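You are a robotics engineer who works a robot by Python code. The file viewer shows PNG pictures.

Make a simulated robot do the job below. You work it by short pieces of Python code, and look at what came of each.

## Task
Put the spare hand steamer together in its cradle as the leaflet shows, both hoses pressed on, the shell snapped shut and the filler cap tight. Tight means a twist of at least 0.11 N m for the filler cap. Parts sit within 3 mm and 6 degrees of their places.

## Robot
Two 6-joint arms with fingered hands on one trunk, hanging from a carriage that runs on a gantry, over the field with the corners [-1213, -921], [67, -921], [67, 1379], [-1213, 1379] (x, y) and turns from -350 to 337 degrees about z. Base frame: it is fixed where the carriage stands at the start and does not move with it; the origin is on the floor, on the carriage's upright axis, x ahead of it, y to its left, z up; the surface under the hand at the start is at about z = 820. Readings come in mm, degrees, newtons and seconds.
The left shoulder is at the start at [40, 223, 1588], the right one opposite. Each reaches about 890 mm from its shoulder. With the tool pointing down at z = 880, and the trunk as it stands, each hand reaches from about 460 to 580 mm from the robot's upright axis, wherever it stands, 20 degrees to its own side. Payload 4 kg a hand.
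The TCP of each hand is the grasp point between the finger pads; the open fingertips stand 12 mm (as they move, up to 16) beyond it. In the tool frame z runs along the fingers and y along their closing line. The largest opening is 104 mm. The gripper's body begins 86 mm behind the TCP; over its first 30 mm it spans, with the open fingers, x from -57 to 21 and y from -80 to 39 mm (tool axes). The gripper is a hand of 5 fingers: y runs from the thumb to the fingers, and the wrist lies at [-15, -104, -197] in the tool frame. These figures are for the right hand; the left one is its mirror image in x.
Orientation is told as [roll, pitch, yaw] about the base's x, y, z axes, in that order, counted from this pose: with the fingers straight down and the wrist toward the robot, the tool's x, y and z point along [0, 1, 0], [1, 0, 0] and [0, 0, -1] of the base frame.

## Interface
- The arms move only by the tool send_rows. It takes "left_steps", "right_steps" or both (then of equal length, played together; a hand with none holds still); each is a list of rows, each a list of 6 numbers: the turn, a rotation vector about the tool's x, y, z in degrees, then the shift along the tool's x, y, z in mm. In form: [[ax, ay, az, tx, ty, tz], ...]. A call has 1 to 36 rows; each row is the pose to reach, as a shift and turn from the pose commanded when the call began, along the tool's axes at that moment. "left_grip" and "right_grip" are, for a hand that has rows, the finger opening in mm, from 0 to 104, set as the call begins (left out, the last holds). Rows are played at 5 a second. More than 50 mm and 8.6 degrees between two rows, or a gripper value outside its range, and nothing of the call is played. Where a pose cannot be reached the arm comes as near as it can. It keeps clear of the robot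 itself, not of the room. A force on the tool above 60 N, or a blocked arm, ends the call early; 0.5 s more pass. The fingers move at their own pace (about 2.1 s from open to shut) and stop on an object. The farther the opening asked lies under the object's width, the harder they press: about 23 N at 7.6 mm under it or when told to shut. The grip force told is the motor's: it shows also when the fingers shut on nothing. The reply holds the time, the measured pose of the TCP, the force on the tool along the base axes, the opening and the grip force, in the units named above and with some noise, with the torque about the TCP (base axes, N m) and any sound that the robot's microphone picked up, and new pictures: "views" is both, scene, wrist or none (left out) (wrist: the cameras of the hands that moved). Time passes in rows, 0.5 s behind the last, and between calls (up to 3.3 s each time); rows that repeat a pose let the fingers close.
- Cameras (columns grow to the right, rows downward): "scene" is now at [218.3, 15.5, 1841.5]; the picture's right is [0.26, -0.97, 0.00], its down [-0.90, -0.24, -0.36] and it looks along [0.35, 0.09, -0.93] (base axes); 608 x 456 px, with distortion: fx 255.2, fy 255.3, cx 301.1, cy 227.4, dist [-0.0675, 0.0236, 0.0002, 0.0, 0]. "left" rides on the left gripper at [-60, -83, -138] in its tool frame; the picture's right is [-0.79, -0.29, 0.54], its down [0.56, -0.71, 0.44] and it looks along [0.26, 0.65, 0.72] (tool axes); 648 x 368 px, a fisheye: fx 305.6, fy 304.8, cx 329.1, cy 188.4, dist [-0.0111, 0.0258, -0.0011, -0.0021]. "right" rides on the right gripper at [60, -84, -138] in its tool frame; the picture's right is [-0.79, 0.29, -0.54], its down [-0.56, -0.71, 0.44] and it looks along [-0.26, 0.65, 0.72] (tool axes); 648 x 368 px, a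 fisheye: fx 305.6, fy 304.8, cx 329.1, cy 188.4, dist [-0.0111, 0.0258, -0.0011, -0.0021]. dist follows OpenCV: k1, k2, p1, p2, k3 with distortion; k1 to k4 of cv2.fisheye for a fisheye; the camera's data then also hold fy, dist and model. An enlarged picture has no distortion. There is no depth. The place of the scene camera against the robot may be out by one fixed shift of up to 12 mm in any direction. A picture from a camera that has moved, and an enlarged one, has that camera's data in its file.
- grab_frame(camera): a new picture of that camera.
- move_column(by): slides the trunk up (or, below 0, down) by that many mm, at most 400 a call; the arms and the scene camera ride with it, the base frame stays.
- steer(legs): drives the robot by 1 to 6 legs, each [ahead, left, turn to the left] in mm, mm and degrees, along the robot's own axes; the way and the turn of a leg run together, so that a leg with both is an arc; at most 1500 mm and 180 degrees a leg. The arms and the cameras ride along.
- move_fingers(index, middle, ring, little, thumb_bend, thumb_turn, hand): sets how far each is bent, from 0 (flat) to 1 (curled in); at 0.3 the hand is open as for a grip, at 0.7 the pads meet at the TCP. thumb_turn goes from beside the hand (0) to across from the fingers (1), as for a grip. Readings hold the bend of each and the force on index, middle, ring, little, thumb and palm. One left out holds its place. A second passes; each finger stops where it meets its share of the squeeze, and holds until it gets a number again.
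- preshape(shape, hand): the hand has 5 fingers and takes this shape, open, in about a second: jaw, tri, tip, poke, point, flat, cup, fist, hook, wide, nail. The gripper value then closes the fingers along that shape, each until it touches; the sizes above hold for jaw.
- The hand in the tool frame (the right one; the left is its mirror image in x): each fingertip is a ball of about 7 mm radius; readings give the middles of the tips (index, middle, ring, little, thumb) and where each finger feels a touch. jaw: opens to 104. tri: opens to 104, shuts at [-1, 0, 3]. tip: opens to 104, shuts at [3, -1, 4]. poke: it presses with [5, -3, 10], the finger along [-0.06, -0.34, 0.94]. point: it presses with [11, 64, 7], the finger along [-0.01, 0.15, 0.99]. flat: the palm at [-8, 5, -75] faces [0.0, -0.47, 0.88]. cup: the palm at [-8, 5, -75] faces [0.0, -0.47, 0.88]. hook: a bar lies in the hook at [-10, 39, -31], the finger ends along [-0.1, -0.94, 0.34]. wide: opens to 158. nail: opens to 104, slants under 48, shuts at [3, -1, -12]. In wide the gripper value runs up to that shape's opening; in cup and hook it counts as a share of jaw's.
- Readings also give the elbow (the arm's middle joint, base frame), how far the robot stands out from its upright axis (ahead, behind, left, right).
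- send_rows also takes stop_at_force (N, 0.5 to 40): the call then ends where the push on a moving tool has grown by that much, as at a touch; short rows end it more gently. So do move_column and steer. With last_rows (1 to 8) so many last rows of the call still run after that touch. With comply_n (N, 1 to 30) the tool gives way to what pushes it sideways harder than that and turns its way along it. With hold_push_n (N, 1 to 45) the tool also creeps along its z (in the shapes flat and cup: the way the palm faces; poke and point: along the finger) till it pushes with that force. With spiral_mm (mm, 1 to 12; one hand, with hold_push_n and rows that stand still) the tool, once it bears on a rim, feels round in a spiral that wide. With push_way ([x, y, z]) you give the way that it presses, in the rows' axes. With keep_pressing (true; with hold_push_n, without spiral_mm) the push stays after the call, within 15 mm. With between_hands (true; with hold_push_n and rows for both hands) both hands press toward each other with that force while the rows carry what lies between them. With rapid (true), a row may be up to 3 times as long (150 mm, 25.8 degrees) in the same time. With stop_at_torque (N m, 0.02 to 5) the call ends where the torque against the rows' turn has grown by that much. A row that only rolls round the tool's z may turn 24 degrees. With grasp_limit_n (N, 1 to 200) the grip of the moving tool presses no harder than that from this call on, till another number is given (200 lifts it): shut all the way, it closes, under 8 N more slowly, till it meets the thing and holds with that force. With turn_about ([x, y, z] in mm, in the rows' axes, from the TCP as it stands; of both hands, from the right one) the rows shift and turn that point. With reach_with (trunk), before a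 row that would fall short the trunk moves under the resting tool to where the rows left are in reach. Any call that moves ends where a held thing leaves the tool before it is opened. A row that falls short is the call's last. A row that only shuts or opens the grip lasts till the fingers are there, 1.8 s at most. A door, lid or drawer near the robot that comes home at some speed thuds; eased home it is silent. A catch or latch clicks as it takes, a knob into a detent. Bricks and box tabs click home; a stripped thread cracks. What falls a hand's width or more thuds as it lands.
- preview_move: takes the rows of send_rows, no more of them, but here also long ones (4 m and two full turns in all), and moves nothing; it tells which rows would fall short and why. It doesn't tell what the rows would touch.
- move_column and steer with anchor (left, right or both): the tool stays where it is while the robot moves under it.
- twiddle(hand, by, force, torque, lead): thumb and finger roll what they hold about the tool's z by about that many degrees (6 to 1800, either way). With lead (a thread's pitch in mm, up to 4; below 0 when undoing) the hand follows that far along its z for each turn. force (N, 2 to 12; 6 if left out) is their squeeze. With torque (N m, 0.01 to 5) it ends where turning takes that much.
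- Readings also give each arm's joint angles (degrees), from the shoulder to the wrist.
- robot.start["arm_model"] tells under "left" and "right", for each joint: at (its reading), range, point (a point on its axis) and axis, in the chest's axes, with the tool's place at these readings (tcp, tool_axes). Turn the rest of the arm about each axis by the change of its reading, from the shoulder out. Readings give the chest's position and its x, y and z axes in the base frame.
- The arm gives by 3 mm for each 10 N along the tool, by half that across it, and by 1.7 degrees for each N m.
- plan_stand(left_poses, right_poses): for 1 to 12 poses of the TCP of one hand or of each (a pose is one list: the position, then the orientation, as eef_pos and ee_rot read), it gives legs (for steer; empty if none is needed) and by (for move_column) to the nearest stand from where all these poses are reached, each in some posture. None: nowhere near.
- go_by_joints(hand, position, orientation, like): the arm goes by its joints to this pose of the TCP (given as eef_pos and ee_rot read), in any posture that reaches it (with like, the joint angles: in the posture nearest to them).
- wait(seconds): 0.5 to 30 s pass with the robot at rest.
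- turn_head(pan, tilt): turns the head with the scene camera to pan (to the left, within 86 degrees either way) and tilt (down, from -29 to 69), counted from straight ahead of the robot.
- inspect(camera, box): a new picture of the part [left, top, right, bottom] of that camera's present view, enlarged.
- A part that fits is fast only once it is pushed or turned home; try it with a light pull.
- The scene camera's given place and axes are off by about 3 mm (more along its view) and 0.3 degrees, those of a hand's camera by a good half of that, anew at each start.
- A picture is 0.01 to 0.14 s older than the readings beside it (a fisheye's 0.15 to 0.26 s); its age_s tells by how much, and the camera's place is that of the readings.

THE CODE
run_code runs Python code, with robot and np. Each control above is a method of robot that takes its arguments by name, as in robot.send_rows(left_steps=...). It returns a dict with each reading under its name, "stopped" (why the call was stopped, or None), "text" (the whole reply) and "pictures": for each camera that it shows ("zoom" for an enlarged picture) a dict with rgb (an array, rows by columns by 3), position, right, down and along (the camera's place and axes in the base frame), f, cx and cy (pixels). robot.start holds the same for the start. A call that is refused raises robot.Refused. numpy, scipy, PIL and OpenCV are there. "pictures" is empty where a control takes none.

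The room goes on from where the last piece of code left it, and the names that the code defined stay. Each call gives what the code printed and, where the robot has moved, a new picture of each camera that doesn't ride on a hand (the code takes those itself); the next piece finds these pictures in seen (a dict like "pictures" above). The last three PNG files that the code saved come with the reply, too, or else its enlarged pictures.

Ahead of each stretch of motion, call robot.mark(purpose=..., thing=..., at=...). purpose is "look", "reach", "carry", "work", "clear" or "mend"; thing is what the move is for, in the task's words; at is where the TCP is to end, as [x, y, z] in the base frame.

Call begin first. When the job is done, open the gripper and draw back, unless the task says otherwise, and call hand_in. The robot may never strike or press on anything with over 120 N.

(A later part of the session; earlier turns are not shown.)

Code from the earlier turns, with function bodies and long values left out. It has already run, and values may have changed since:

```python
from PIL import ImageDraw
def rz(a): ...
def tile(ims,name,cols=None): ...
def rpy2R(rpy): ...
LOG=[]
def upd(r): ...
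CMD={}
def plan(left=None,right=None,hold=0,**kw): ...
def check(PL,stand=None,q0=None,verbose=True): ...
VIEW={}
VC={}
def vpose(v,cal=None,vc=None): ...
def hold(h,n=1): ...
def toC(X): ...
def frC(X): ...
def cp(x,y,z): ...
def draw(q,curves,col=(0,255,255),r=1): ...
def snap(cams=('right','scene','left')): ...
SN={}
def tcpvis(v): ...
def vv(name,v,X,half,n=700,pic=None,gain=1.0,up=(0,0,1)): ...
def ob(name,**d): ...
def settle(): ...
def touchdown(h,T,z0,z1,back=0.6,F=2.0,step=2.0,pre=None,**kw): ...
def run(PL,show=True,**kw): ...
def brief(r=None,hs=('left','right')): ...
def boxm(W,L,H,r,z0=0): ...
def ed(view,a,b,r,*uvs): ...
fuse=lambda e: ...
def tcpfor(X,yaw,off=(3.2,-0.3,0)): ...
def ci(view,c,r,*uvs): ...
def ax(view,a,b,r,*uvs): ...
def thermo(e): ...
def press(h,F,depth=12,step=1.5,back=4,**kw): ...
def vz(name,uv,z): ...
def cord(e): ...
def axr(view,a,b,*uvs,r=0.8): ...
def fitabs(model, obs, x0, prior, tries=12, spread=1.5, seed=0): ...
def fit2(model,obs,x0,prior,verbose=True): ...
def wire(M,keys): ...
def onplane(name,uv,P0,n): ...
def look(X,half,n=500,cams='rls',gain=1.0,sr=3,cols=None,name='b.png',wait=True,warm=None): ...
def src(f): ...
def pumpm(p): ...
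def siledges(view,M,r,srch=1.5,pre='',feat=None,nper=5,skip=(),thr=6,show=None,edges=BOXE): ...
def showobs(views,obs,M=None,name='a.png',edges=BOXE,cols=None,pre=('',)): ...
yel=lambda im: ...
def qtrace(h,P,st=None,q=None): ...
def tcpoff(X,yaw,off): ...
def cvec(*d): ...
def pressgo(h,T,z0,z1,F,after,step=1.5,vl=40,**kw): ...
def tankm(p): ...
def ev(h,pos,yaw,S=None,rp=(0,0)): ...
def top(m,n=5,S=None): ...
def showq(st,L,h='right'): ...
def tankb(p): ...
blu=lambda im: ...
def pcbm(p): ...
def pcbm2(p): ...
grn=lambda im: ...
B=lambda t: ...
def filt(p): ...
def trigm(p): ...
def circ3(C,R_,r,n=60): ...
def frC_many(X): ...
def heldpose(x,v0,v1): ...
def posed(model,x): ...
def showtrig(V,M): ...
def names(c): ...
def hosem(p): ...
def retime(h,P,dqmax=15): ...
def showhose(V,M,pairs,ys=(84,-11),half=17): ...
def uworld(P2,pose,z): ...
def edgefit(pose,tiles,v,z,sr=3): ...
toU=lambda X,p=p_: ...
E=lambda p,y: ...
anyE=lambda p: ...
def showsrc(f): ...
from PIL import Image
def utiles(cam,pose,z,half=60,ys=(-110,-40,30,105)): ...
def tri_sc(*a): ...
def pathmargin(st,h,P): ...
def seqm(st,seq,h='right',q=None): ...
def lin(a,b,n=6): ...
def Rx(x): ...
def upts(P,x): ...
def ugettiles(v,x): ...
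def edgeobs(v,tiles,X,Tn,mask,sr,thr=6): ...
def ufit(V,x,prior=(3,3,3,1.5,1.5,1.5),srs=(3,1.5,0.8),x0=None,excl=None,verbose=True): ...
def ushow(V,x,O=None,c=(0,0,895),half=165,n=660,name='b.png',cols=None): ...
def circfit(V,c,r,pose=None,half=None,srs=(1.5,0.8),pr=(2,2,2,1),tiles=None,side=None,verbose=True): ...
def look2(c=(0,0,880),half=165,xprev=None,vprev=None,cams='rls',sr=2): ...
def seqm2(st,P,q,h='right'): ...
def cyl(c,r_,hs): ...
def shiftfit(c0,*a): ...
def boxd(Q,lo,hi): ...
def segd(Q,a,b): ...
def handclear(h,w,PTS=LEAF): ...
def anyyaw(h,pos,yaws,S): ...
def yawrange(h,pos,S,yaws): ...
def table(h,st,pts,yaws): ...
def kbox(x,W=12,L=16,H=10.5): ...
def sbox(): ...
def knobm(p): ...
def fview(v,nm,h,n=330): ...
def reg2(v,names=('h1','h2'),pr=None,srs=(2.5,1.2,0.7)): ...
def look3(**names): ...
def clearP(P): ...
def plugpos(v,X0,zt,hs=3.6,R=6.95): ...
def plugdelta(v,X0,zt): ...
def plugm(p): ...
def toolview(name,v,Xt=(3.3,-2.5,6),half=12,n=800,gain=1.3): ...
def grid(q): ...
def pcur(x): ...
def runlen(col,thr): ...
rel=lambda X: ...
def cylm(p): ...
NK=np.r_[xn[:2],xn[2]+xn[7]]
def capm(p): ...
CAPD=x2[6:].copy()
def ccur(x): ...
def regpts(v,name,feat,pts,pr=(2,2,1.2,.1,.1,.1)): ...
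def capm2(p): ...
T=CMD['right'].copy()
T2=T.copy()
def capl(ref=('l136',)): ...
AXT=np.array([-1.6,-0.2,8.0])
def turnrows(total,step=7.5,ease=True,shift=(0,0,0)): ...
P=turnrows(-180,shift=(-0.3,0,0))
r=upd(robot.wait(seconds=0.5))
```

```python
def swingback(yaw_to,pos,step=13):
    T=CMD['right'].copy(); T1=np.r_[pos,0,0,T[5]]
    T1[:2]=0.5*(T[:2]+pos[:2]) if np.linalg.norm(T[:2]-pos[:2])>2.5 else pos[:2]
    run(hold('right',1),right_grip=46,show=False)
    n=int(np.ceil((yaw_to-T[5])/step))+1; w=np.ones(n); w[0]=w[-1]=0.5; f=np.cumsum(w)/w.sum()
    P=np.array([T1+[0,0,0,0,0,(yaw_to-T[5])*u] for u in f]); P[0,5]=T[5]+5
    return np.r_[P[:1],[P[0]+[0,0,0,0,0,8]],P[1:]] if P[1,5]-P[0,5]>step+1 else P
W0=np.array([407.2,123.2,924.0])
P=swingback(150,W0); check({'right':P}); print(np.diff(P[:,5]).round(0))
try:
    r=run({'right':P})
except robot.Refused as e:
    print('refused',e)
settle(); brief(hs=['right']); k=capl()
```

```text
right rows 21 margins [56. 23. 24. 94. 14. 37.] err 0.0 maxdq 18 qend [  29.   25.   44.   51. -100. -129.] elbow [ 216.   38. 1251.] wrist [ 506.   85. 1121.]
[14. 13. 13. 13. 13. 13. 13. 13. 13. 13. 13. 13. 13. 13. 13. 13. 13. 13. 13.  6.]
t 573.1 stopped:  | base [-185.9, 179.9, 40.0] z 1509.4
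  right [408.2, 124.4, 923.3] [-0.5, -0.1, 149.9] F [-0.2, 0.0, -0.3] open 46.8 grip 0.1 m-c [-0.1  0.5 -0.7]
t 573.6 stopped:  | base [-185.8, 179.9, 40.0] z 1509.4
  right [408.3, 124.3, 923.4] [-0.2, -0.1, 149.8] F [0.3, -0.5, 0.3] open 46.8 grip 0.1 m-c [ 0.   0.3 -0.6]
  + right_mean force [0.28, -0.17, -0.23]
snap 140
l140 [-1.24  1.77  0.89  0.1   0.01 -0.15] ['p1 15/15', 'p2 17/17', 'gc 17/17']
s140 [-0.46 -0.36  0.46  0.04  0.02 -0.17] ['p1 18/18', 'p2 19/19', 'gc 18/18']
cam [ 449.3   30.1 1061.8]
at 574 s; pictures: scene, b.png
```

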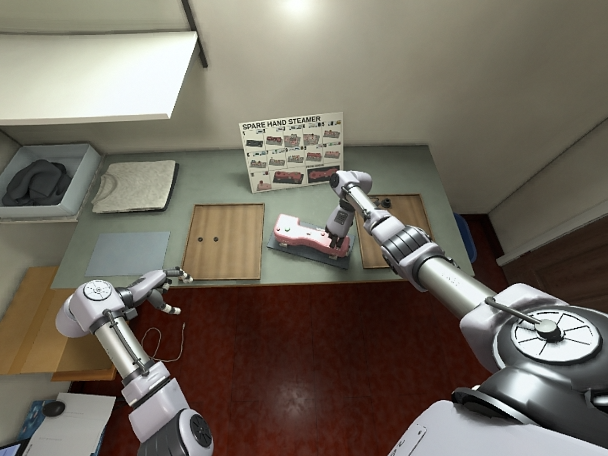

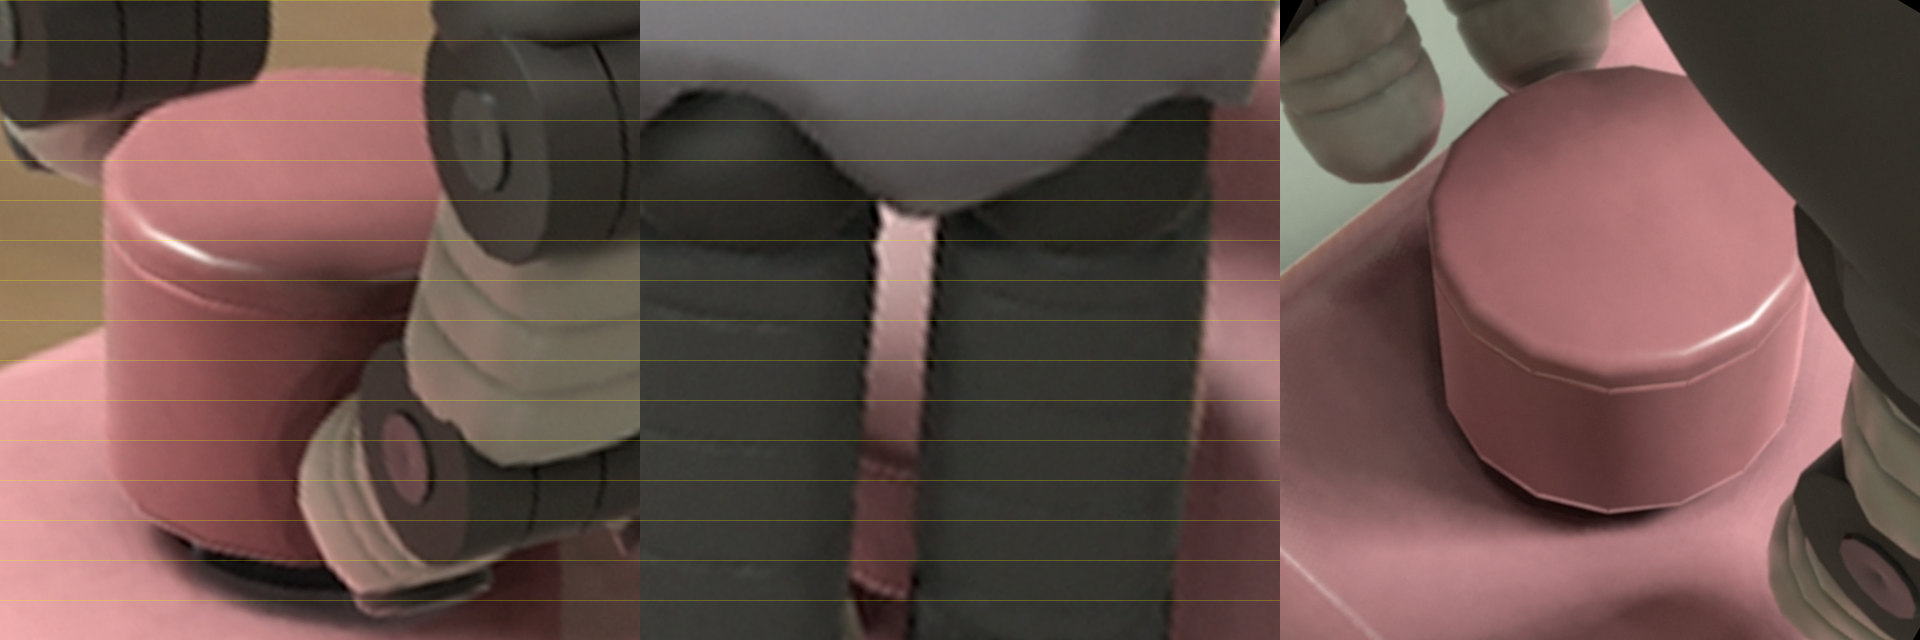

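```python
v='r140'; C=toC(vpose(v)[0]); a0=np.degrees(np.arctan2(*(C-NK)[1::-1]))
o=ob('r140v',**{'b-3':(168,405),'b-2':(198,461),'b-1':(259,496),'b0':(328,513),'b1':(401,504),'b2':(463,473),'b3':(505,426),'s-1':(257,372),'s0':(330,391),'s1':(408,383),'t-8':(352,66),'t-7':(277,72)})
xr,M=fit2(capm,o,np.r_[NK[:2],905.5,0,0,a0,CAPD],[4,4,1.5,1,1,20,.03,.05,.05,.03])
p,R=tcpvis(v); t=R.T@(frC(xr[:3])-p); print('bottom centre in tool',t.round(2))
```

```text
pose [  -2.99 -104.84  907.53   -0.29   -0.28  -49.81   16.11   18.69   20.67   15.71] 
  sd [0.27 0.29 0.57 0.34 0.39 0.3  0.03 0.05 0.05 0.03] 
  res [0.26 0.25 0.19 0.04 0.07 0.11 0.25 0.38 0.04 0.22 0.17 0.36]
bottom centre in tool [-0.32  1.29 16.42]
at 574 s; pictures: none, as the robot has not moved
```

```python
T=CMD['right'].copy(); T[:2]+=[-1.5,-0.7]
r=run({'right':np.array([T])},right_grip=12,grasp_limit_n=9)
if r['right_grasp_force']<5: r=run(hold('right',1),right_grip=12)
print(r['right_contact_force'],r['right_finger forces'])
AXT=np.array([-1.6,0.2,8.0]); y_start=CMD['right'][5]
P=turnrows(-250,step=7.2); check({'right':P})
r=run({'right':P},hold_push_n=2.5,stop_at_torque=0.09); print(r['right_torque'],r['stopped'],'turned',y_start-CMD['right'][5])
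r=upd(robot.wait(seconds=0.5)); print(r['right_mean force'],r['right_torque'])
k=capl()
```

```text
t 574.2 stopped:  | base [-185.8, 179.9, 40.0] z 1509.4
  right [406.1, 123.0, 923.4] [-0.2, -0.1, 149.6] F [-0.8, 0.4, 0.2] open 30.3 grip 1.9 m-c [-0.7 -0.2 -0.6]
  + right_touch [None, [-5.8, 16.0, 4.1], None, None, [0.8, -15.0, 2.9]]
t 574.9 stopped:  | base [-185.8, 179.9, 40.0] z 1509.4
  right [406.1, 123.1, 923.2] [-0.2, -0.1, 149.6] F [-0.2, -0.2, 0.3] open 28.5 grip 8.0 m-c [-0.7 -0.2 -0.8]
  + right_mean force [-0.36, 0.59, 0.01]
  + right_touch [[5.9, 15.6, 3.7], [-6.6, 16.2, 2.8], None, None, [1.2, -14.3, 2.4]]
[-0.2, -0.2, 0.3] [2.9, 3.0, 0.1, 0.1, 5.5, 0.1]
right rows 36 margins [56. 23. 27. 94. 13. 35.] err 0.0 maxdq 10 qend [  23.    7.   51.  -19. -102.  137.] elbow [ 136.  106. 1206.] wrist [ 412.  230. 1121.]
t 582.5 stopped:  | base [-185.8, 179.9, 40.0] z 1509.4
  right [407.6, 124.6, 921.1] [0.0, 0.0, -100.1] F [-0.9, 2.6, 1.2] open 24.9 grip 8.7 m-c [0. 0. 0.]
  + right_touch [[5.7, 14.2, 4.3], [-6.3, 14.1, 2.7], None, None, [1.2, -15.7, 3.7]]
[0.06, 0.0, 0.02] None turned 250.09999999999997
[-1.01, 1.52, 1.47] [0.02, 0.0, 0.01]
snap 141
l141 [-1.25  1.88  0.88  0.08  0.02 -0.12] ['p1 12/13', 'p2 17/17', 'gc 17/17']
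s141 [-0.4  -0.34  0.53  0.01  0.01 -0.11] ['p1 13/14', 'p2 19/19']
cam [ 481.7  198.3 1060.7]
at 583 s; pictures: scene, b.png
```

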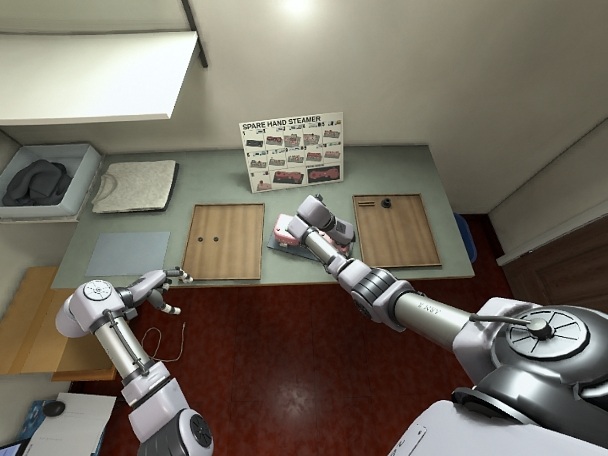

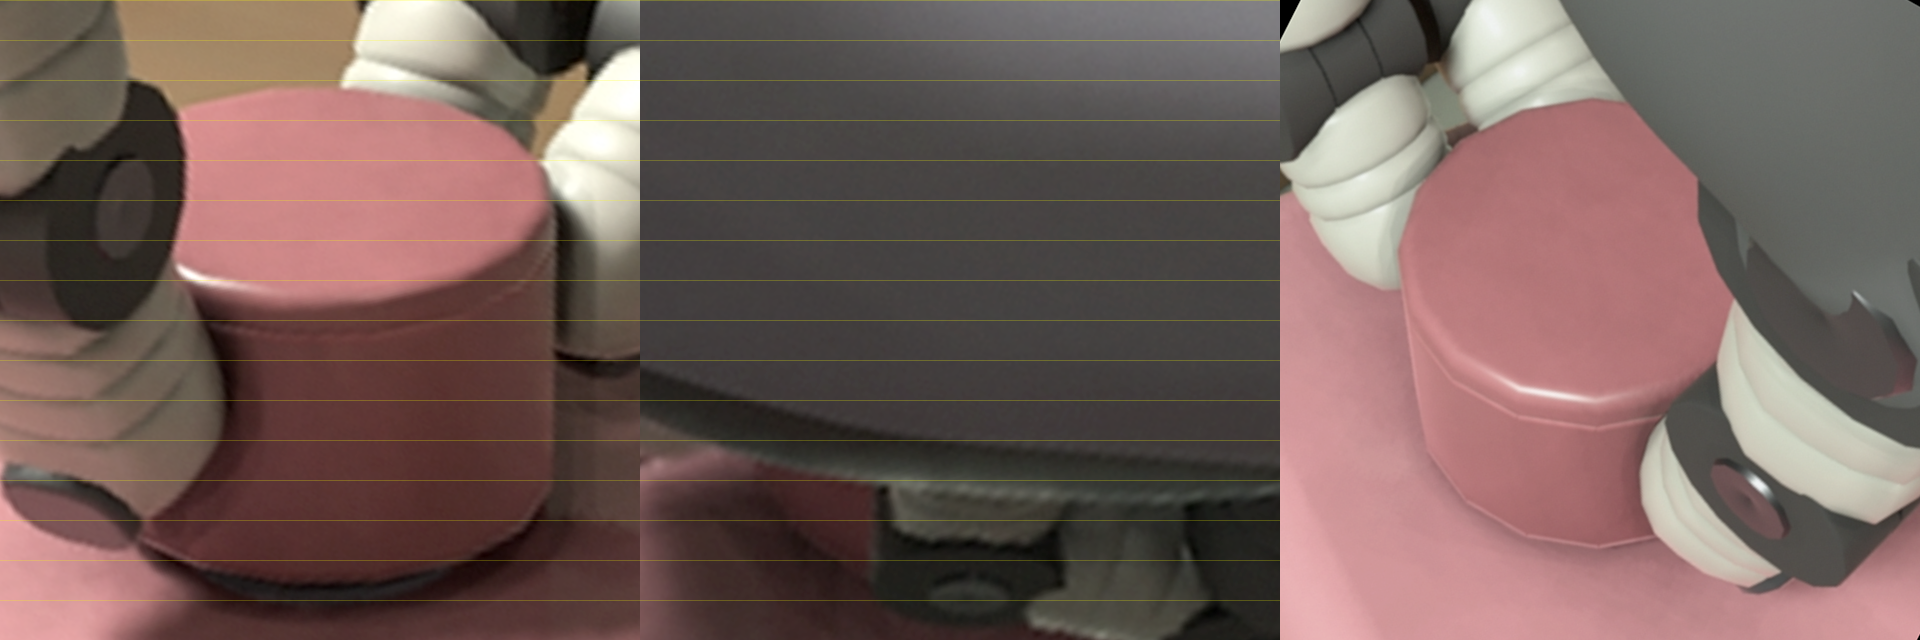

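```python
W0=np.array([406.8,123.6,921.6])
P=swingback(152,W0); check({'right':P})
r=run({'right':P}); settle(); brief(hs=['right']); k=capl()
```

```text
right rows 21 margins [56. 23. 22. 95. 15. 39.] err 0.0 maxdq 18 qend [  30.   24.   42.   49. -100. -131.] elbow [ 217.   43. 1252.] wrist [ 506.   88. 1119.]
t 589.5 stopped:  | base [-185.8, 180.0, 40.0] z 1509.4
  right [407.6, 123.9, 921.1] [0.1, -0.4, 152.1] F [0.0, 0.1, 0.0] open 46.3 grip 0.1 m-c [ 0.8  0.3 -0.5]
t 590.0 stopped:  | base [-185.8, 179.9, 40.0] z 1509.4
  right [407.3, 123.7, 921.0] [0.1, -0.4, 152.1] F [0.6, 0.0, 0.0] open 46.3 grip 0.0 m-c [ 0.5  0.1 -0.6]
  + right_mean force [0.25, -0.01, 0.33]
snap 142
l142 [-1.29  1.9   0.99  0.09  0.01 -0.14] ['p1 16/16', 'p2 18/18', 'gc 17/17']
s142 [-0.43 -0.34  0.45  0.04  0.02 -0.17] ['p1 18/18', 'p2 19/19', 'gc 18/18']
cam [ 453.7   32.5 1060.5]
at 590 s; pictures: scene, b.png
```

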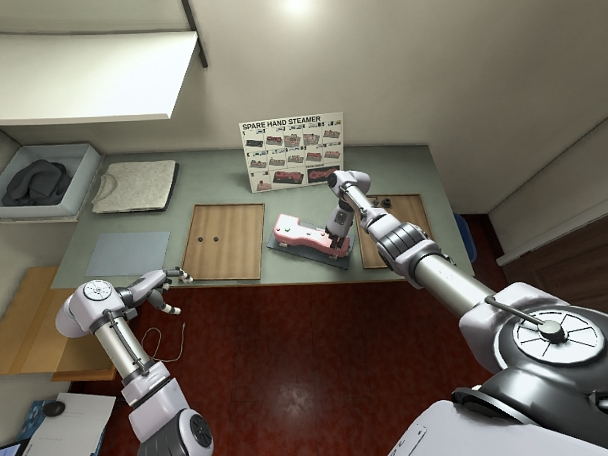

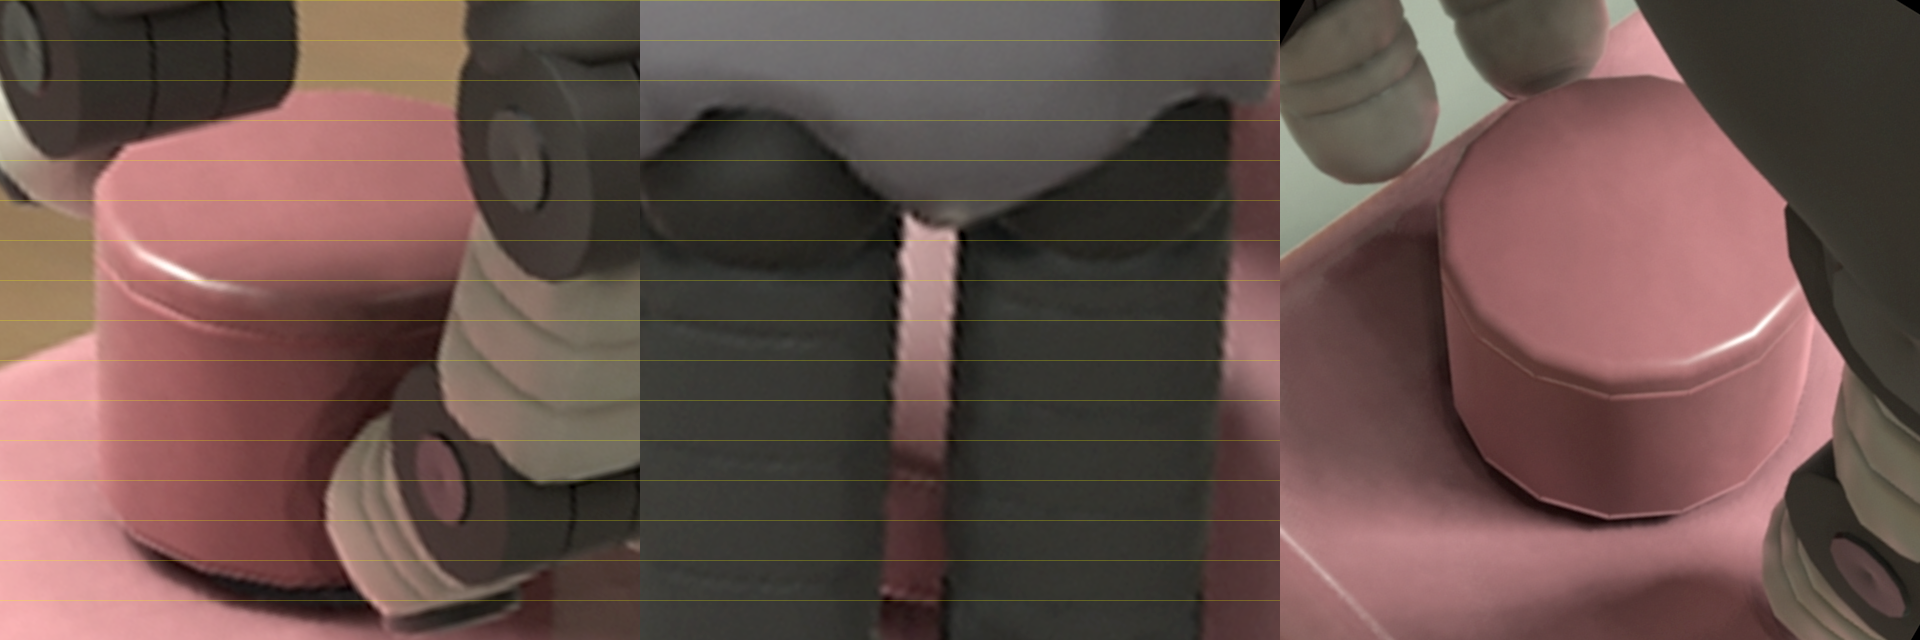

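```python
r=run(hold('right',1),right_grip=12,grasp_limit_n=9)
if r['right_grasp_force']<5: r=run(hold('right',1),right_grip=12)
print(r['right_contact_force'],r['right_finger forces'])
y_start=CMD['right'][5]
P=turnrows(-250,step=7.2)
r=run({'right':P},hold_push_n=2,stop_at_torque=0.085); print(r['right_torque'],r['stopped'],'turned',y_start-CMD['right'][5]); print([l for l in r['text'].split('\n') if 'heard' in l or 'stopped' in l])
r=upd(robot.wait(seconds=0.5)); print(r['right_mean force'],r['right_torque'],r['right_finger forces'])
k=capl()
```

```text
t 591.3 stopped:  | base [-185.8, 179.9, 40.0] z 1509.4
  right [406.3, 123.4, 920.6] [0.1, -0.4, 152.1] F [1.2, 0.0, -0.3] open 28.0 grip 9.2 m-c [-0.5 -0.2 -1. ]
  + right_mean force [-0.03, 0.04, 0.32]
  + right_touch [[4.8, 15.2, 2.7], [-7.9, 15.7, 2.7], None, None, [-2.4, -13.8, 1.5]]
[1.2, 0.0, -0.3] [3.8, 3.7, 0.0, 0.0, 7.0, 0.0]
t 598.3 stopped: stopped in row 32 (right hand): the torque grew by the amount asked; the commanded pose is now the measured on | base [-185.8, 179.9, 40.0] z 1509.4
  right [408.7, 127.9, 918.2] [0.3, 0.1, -65.2] F [-0.6, 0.2, -0.2] open 24.4 grip 9.0 m-c [0. 0. 0.]
  + right_touch [[4.7, 13.9, 3.1], [-8.5, 14.0, 3.0], None, None, [-2.1, -14.2, 2.9]]
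[-0.06, 0.02, 0.05] stopped in row 32 (right hand): the torque grew by the amount asked; the commanded pose is now the measured one turned 217.20000000000002
['stopped in row 32 (right hand): the torque grew by the amount asked; the commanded pose is now the measured one']
[-0.93, 0.85, 0.29] [0.01, -0.01, 0.04] [3.4, 3.4, 0.0, 0.0, 6.5, 0.0]
snap 143
l143 [-1.3   1.86  1.03  0.11  0.01 -0.16] ['p1 14/14', 'p2 19/19', 'gc 17/17']
s143 [-0.46 -0.33  0.46  0.05  0.02 -0.19] ['p2 19/19', 'gc 16/17']
cam [ 427.8  229.  1058.5]
at 599 s; pictures: scene, b.png
```

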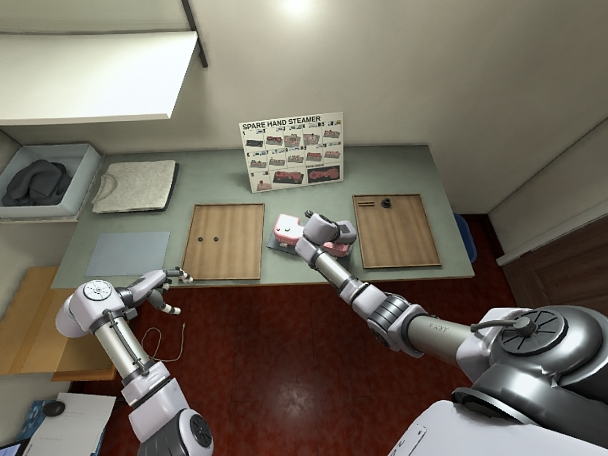

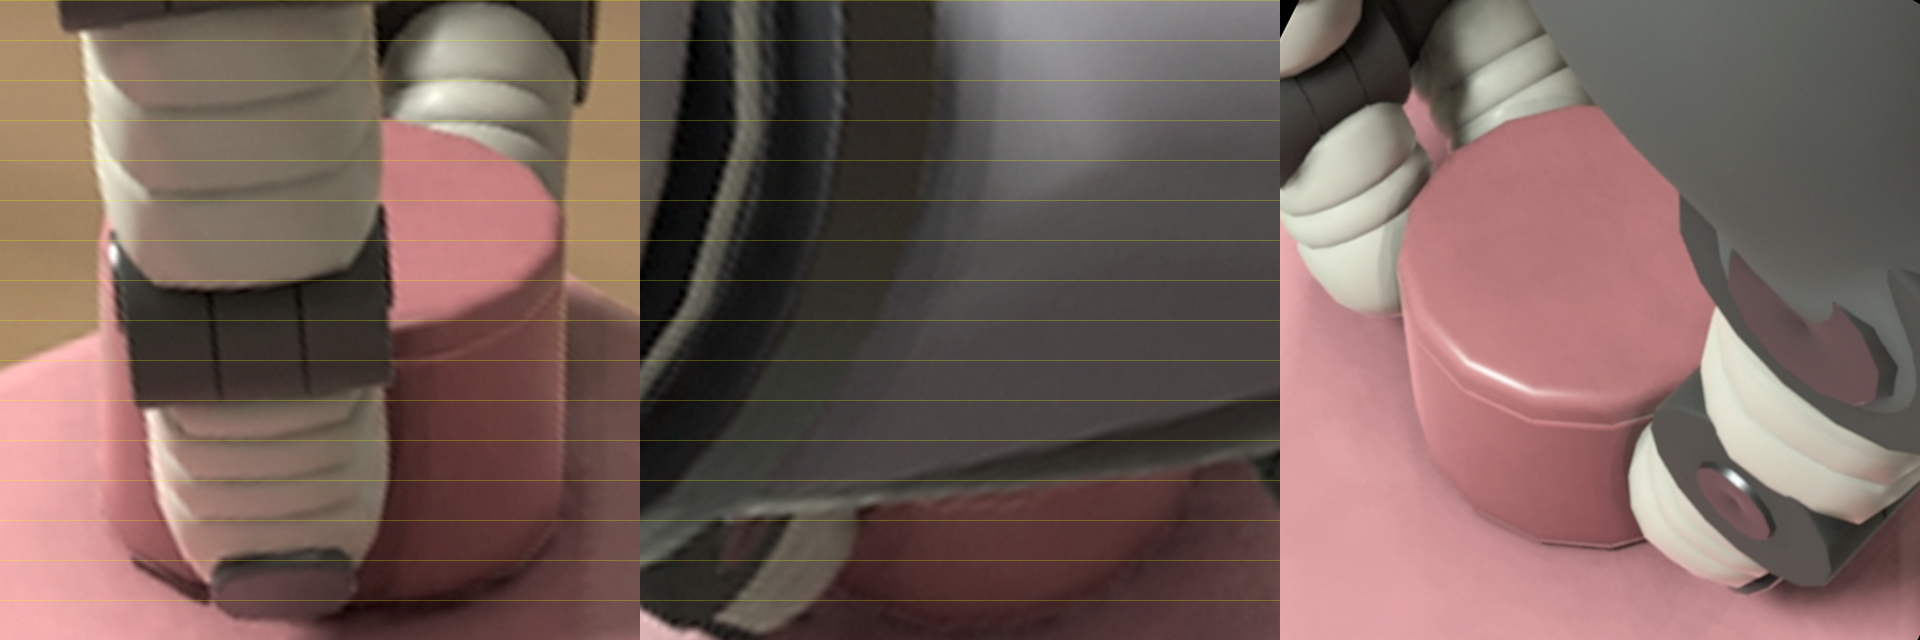

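```python
r=run(hold('right',1),right_grip=6,grasp_limit_n=17); print(r['right_torque'],r['right_finger forces'])
y_start=CMD['right'][5]
P=turnrows(-44,step=2.0,ease=False); check({'right':P})
r=run({'right':P},stop_at_torque=0.16); print(r['right_torque'],r['stopped'],'turned',y_start-CMD['right'][5]); print([l for l in r['text'].split('\n') if 'heard' in l])
r=upd(robot.wait(seconds=0.5)); print(r['right_mean force'],r['right_torque'],r['right_finger forces'],r['right_ee_rot'])
k=capl()
```

```text
t 599.4 stopped:  | base [-185.8, 179.9, 40.0] z 1509.4
  right [408.6, 127.9, 918.1] [0.3, 0.1, -65.1] F [-1.5, 0.9, 1.1] open 22.4 grip 17.2 m-c [-0.1  0.  -0.1]
  + right_mean force [-1.44, 0.93, 0.83]
  + right_touch [[4.0, 13.2, 3.3], [-9.5, 14.0, 3.4], None, None, [-0.5, -12.9, 2.3]]
[-0.05, 0.05, 0.12] [7.3, 8.3, 0.1, 0.0, 14.9, 0.1]
right rows 22 margins [ 78.  23.  25. 133.  13.  27.] err 0.0 maxdq 2 qend [  27.    7.   45.  -15. -102.  145.] elbow [ 153.  116. 1218.] wrist [ 428.  230. 1116.]
t 602.9 stopped: stopped in row 10 (right hand): the torque grew by the amount asked; the commanded pose is now the measured on | base [-185.8, 179.9, 40.0] z 1509.4
  right [408.3, 127.2, 918.1] [0.2, -0.2, -82.9] F [0.0, -0.2, 0.4] open 22.2 grip 17.2 m-c [0. 0. 0.]
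  + right_touch [[3.6, 14.1, 2.6], [-10.1, 15.1, 3.6], None, None, [-0.8, -14.2, 3.1]]
  + heard pop
[0.01, 0.0, 0.22] stopped in row 10 (right hand): the torque grew by the amount asked; the commanded pose is now the measured one turned 17.700000000000003
['heard: pop']
[-0.05, 0.49, 0.32] [0.0, 0.04, 0.29] [8.7, 9.6, 0.0, 0.0, 15.6, 0.0] [0.2, -0.1, -82.9]
snap 144
l144 [-1.63  1.94  0.51  0.05  0.08 -0.08] ['p1 9/15', 'p2 17/17', 'gc 17/17']
s144 [-0.66 -0.18  0.37  0.05  0.06 -0.14] ['p2 19/19', 'gc 17/17']
cam [ 458.1  217.2 1059.5]
at 603 s; pictures: scene, b.png
```

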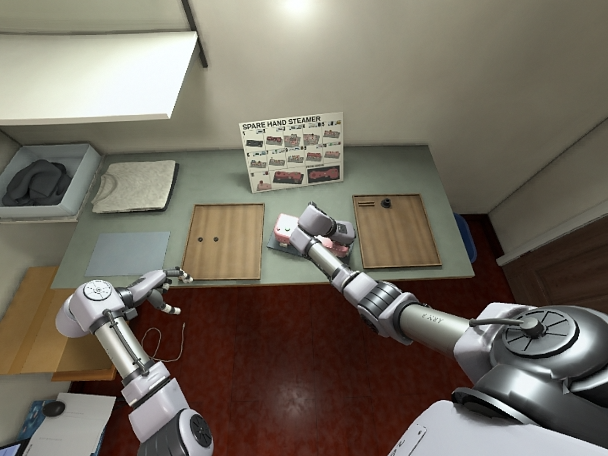

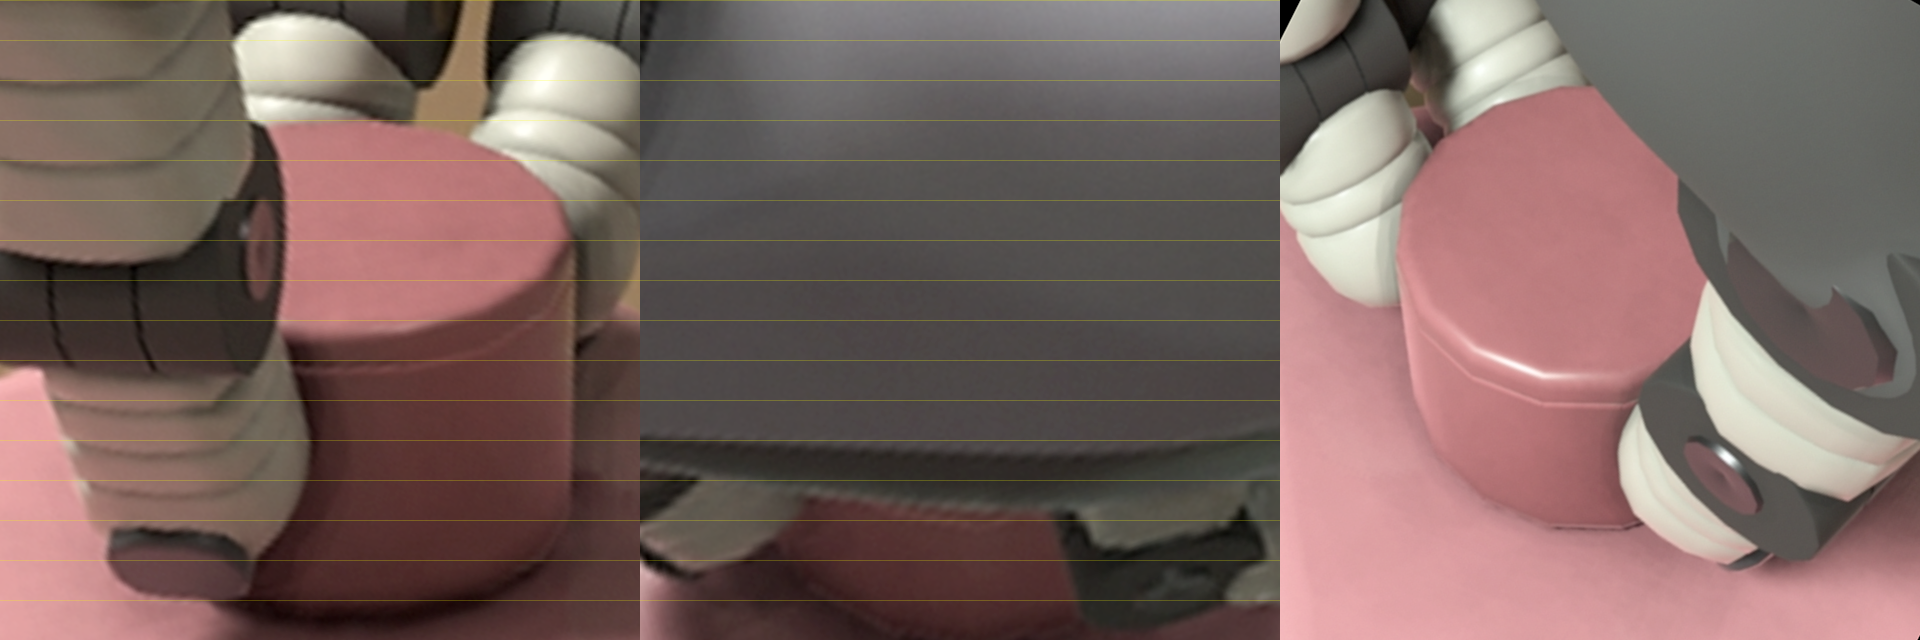

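```python
for r_ in LOG:
    for l in r_.get('text','').split('\n'):
        if 'heard' in l: print(r_.get('time_s'),l)
print(LOG[-2]['text'])
Vn=['r144','l144','s144']
ims=[vv('t%d'%i,v,frC(X),h,n=480) for i,(v,X,h) in enumerate([(Vn[1],[-25,125,880],45),(Vn[1],[-30,30,880],50),(Vn[1],[-35,-40,885],45),(Vn[1],[-40,-115,880],45),(Vn[2],[-25,125,880],45),(Vn[2],[-35,-120,872],45),(Vn[0],[30,-100,872],40),(Vn[0],[25,-125,872],35)])]
tile(ims,'b.png',cols=4)
```

```text
113.0 heard: snap
120.1 heard: snap
342.8 heard: snap
362.1 heard: snap
415.2 heard: snap
443.4 heard: snap
469.0 heard: snap
500.3 heard: snap
529.5 heard: snap
602.9 heard: pop
time_s: 602.9
left_eef_pos: [182.6, 599.7, 1071.8]
left_ee_rot: [-27.9, 3.7, -7.8]
left_contact_force: [-0.1, -0.3, 0.6]
left_torque: [-0.01, 0.01, 0.03]
left_opening: 71.8
left_grasp_force: 0.0
left_shape: tri
left_bend: [0.42, 0.42, 0.95, 0.96, 0.43, 0.99]
left_finger forces: [0.0, 0.0, 0.0, 0.0, 0.1, 0.0]
left_fingertips: [[-8.3, 43.0, 4.0], [9.6, 43.0, 3.9], [26.3, -7.1, -56.2], [42.1, -9.1, -61.7], [-0.3, -44.4, 3.6]]
left_joint angles: [32.9, -5.4, 0.0, 71.3, 36.7, -94.2, -28.9]
left_elbow: [-117.9, 486.3, 1241.7]
right_eef_pos: [408.3, 127.2, 918.1]
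right_ee_rot: [0.2, -0.2, -82.9]
right_contact_force: [0.0, -0.2, 0.4]
right_torque: [0.01, 0.0, 0.22]
right_opening: 22.2
right_grasp_force: 17.2
right_shape: tri
right_bend: [0.63, 0.61, 1.0, 1.0, 0.61, 1.0]
right_finger forces: [8.8, 9.3, 0.0, 0.0, 15.7, 0.0]
right_fingertips: [[6.9, 16.7, 2.1], [-9.7, 19.0, 3.5], [-26.7, -4.3, -65.5], [-43.4, -7.0, -69.9], [-0.2, -19.1, 2.7]]
right_touch: [[3.6, 14.1, 2.6], [-10.1, 15.1, 3.6], -, -, [-0.8, -14.2, 3.1]]
right_joint angles: [17.3, 5.3, 0.0, 57.7, -26.6, -94.9, 123.0]
right_elbow: [109.8, 94.7, 1190.9]
right joints allow a turn about the tool's z of: [60.0, -250.0]
trunk travel left (down, up): [-683.0, 117.0]
robot x, y, heading: [-185.8, 179.9, 40.0]
stands out: [643.0, 94.0, 284.0, 470.0]
chest position: [-186.9, 178.0, 1509.4]
chest axes: [[0.7662, 0.6426, 0.0], [-0.6426, 0.7662, 0.0001], [0.0, -0.0001, 1.0]]
head pan, tilt: [-42.0, 62.1]
heard: pop
stopped in row 10 (right hand): the torque grew by the amount asked; the commanded pose is now the measured one
at 603 s; pictures: b.png
```

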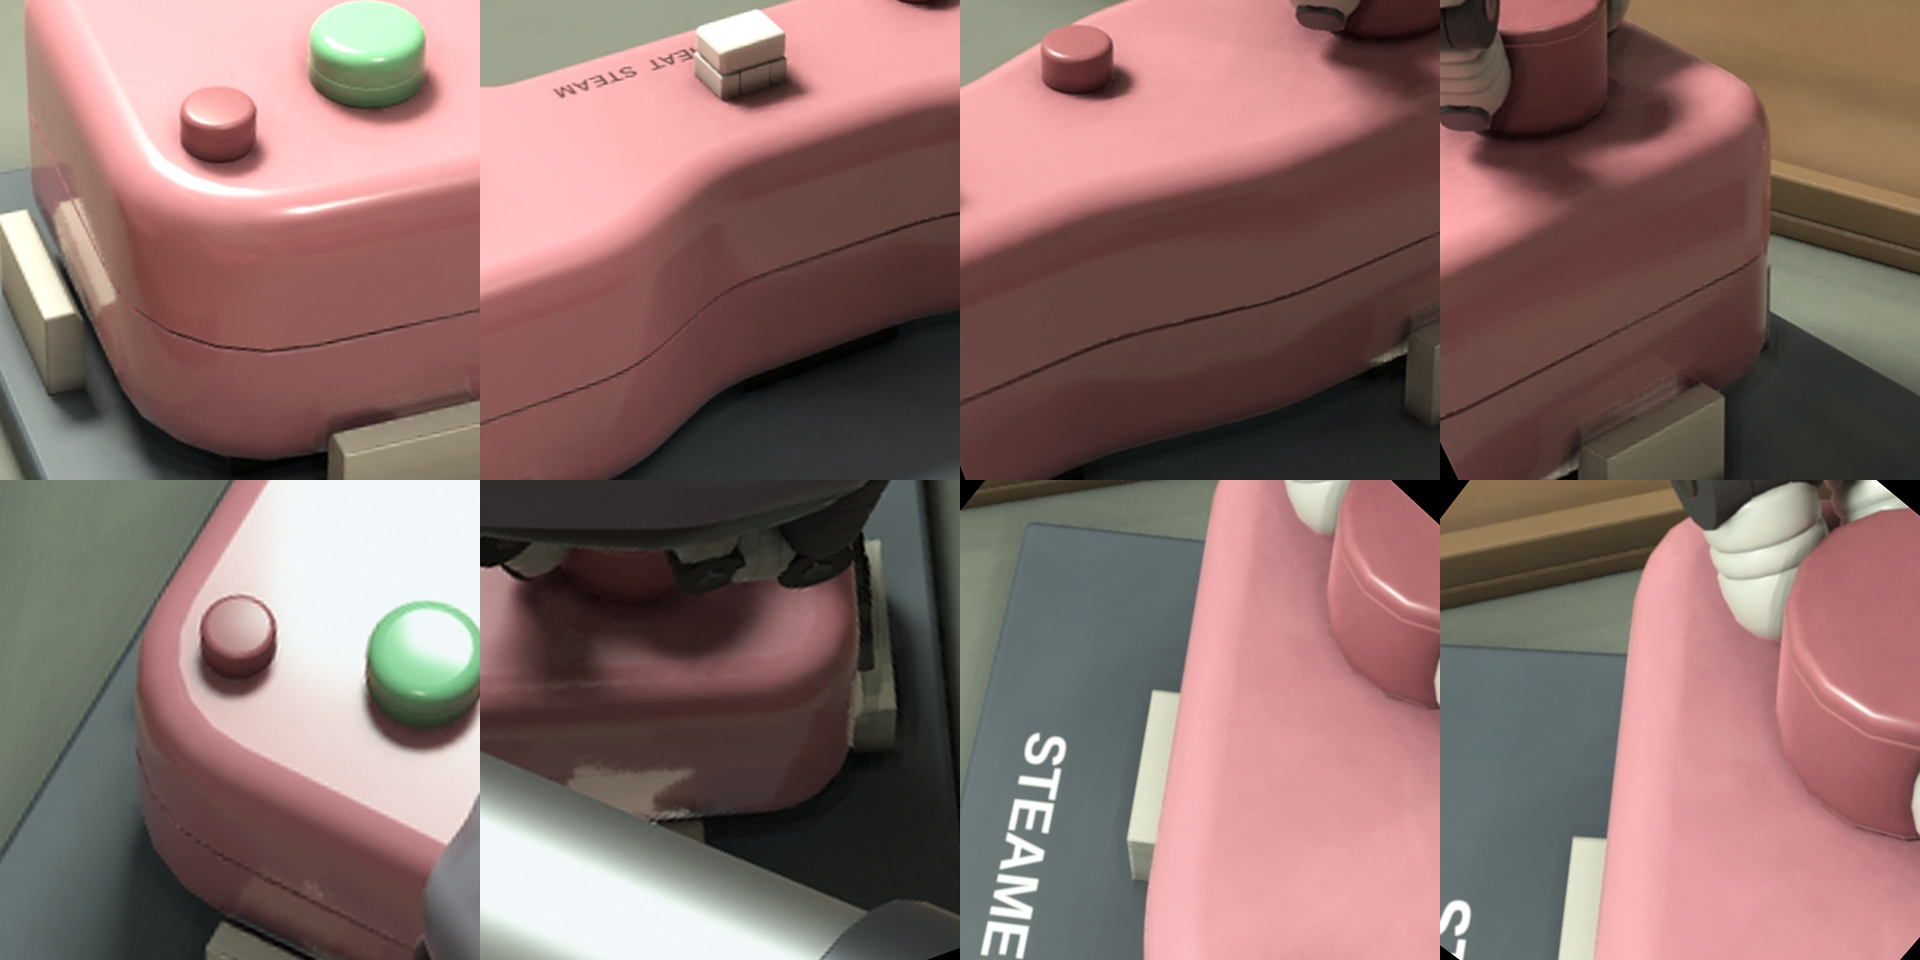

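```python
robot.mark(purpose='mend',thing='upper shell',at=[float(x) for x in cp(-8,52,912)])
r=run(turn_:={'right':turnrows(3,step=3,ease=False)},right_grip=42); print([l for l in r['text'].split('\n') if 'heard' in l])
T=CMD['right'].copy(); G=np.r_[cp(-8,52,922),0,0,-60]
PL=plan(right=[T+[0,0,26,0,0,0],np.r_[cp(-6,-40,946),0,0,-75],G+[0,0,14,0,0,0]],vl=25); check(PL)
r=run(PL); r=run({'right':lin(CMD['right'],G,2)},right_grip=0,grasp_limit_n=12)
if r['right_opening']>1.5: r=run(hold('right',1),right_grip=0,show=False)
r=press('right',22,depth=24,step=1.5,back=18); print([l for l in r['text'].split('\n') if 'heard' in l or 'touch in' in l or 'stopped' in l])
settle(); k=capl()
```

```text
t 604.0 stopped:  | base [-185.8, 179.9, 40.0] z 1509.4
  right [408.3, 127.5, 918.2] [0.3, -0.2, -80.0] F [-0.8, 0.3, 1.2] open 25.8 grip 0.1 m-c [0.  0.2 0.1]
  + right_touch [[3.5, 15.0, 4.2], [-9.3, 14.4, 3.8], None, None, [-1.8, -15.1, 3.0]]
[]
right rows 9 margins [ 82.  18.  10. 124.  18.  52.] err 0.0 maxdq 7 qend [ 36.  -4.  30. -40. -79. 115.] elbow [ 147.  197. 1250.] wrist [ 387.  359. 1133.]
t 606.5 stopped:  | base [-185.9, 179.9, 40.0] z 1509.4
  right [452.8, 274.4, 938.5] [0.1, -0.3, -60.4] F [0.0, 0.3, 0.3] open 42.8 grip 0.1 m-c [ 0.6 -1.3  2.5]
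t 607.3 stopped:  | base [-185.8, 179.9, 40.0] z 1509.4
  right [452.4, 274.3, 923.7] [0.2, -0.2, -60.6] F [0.1, 0.1, -0.4] open 29.1 grip 0.1 m-c [ 0.2 -1.4  1.7]
t 611.7 stopped:  | base [-185.9, 179.9, 40.0] z 1509.4
  right [452.2, 275.6, 930.8] [0.2, -0.1, -60.6] F [-1.1, 0.7, -0.4] open 0.0 grip 11.9 m-c [0. 0. 0.]
  + a touch in row 12; it went on from row 17 
['a touch in row 12; it went on from row 17']
snap 145
l145 [-1.52  1.56  0.31  0.01  0.09 -0.04] ['p1 16/16', 'gc 9/13']
s145 [-0.5  -0.26  0.47  0.04  0.03 -0.14] ['p1 18/18']
cam [ 463.2  378.6 1069.2]
at 612 s; pictures: scene, b.png
```

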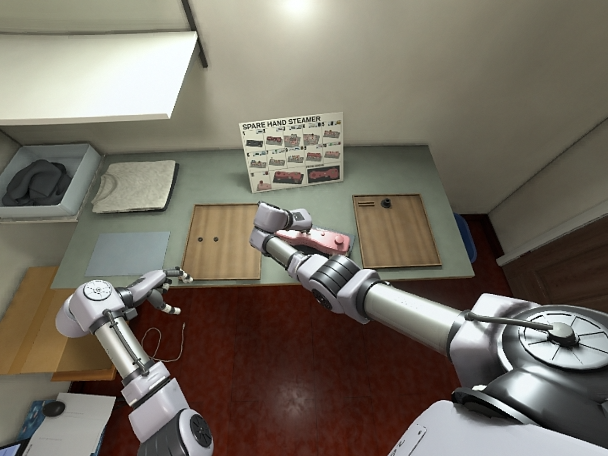

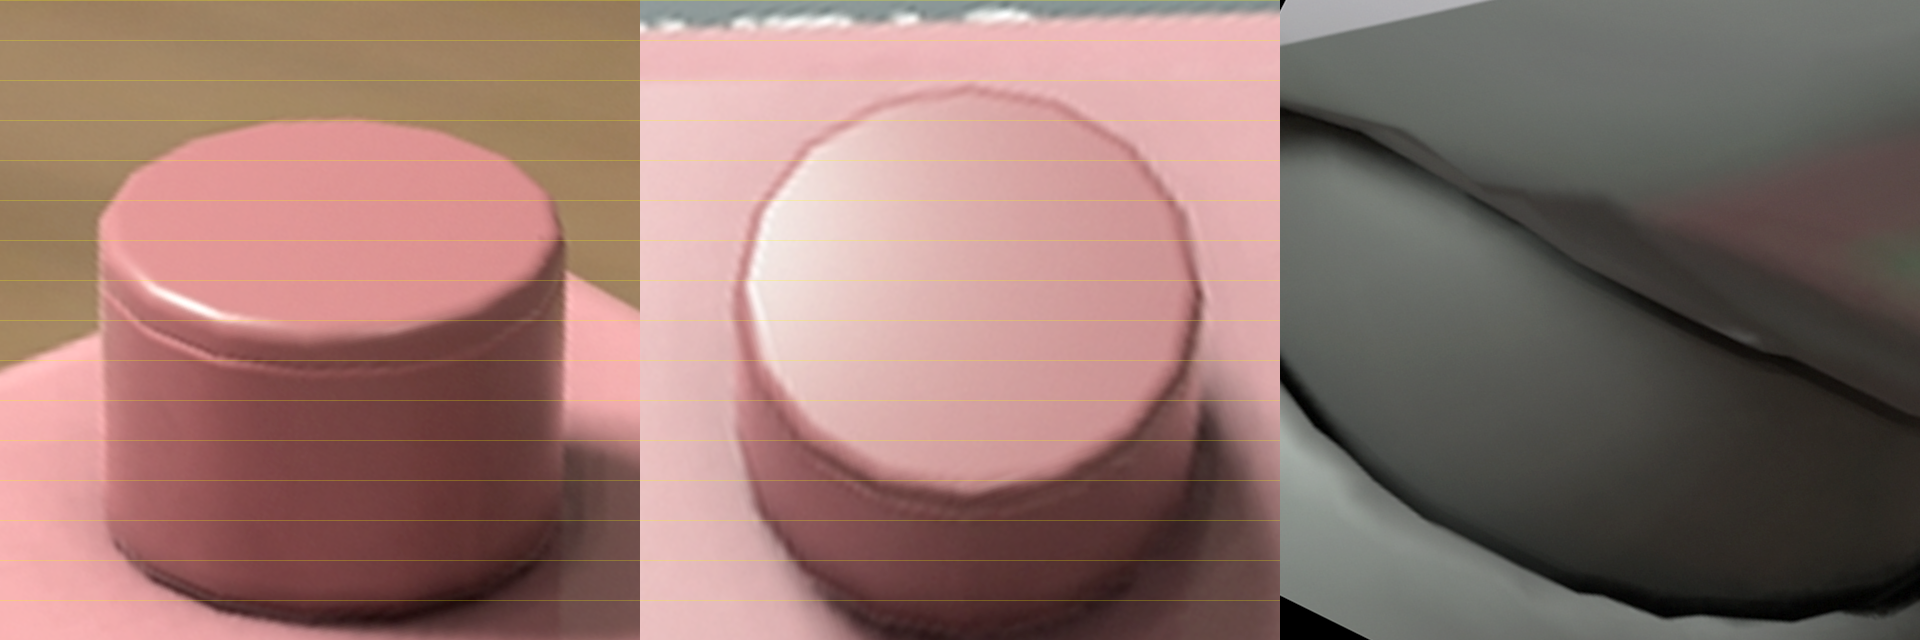

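```python
GCc=np.array(frC([-10.15,94.42,900.7])); G=np.r_[GCc[:2],930,0,0,-40]
robot.mark(purpose='mend',thing='upper shell',at=[float(G[0]),float(G[1]),914.0])
PL=plan(right=[G],vl=20); check(PL); r=run(PL,right_grip=34,grasp_limit_n=200); settle()
k=snap(); v='r%d'%k; p,R=tcpvis(v); dz=p[2]-SN[k]['meas']['right'][0][2]
y,TL=circfit([v],np.array([-10.15,94.42,900.7+dz]),10.9,pr=(3,3,0.3,0.2),side=1,srs=(3,1.5,0.6)); t=R.T@(frC(y[:3])-p); print('in tool',t)
tile([draw(vv(v+'v',v,GCc+[0,0,5],22,n=600),cyl(y[:3],10.9,[0,9])),vv('l%dv'%k,'l%d'%k,GCc+[0,0,5],50,n=600)],'b.png')
```

```text
right rows 5 margins [103.  18.   7. 119.  38.  57.] err 0.0 maxdq 5 qend [ 37.  -5.  27. -45. -67. 103.] elbow [ 143.  204. 1253.] wrist [ 374.  372. 1127.]
t 613.7 stopped:  | base [-185.9, 179.9, 40.0] z 1509.4
  right [465.0, 315.5, 930.3] [0.1, 0.1, -39.8] F [0.5, -0.5, -0.2] open 33.9 grip 0.0 m-c [ 1.1 -1.   0.3]
snap 146
[ -8.51  95.32 902.62  10.93] ['r146 12/17']
in tool [-0.53 -0.6  29.59]
at 614 s; pictures: scene, b.png
```

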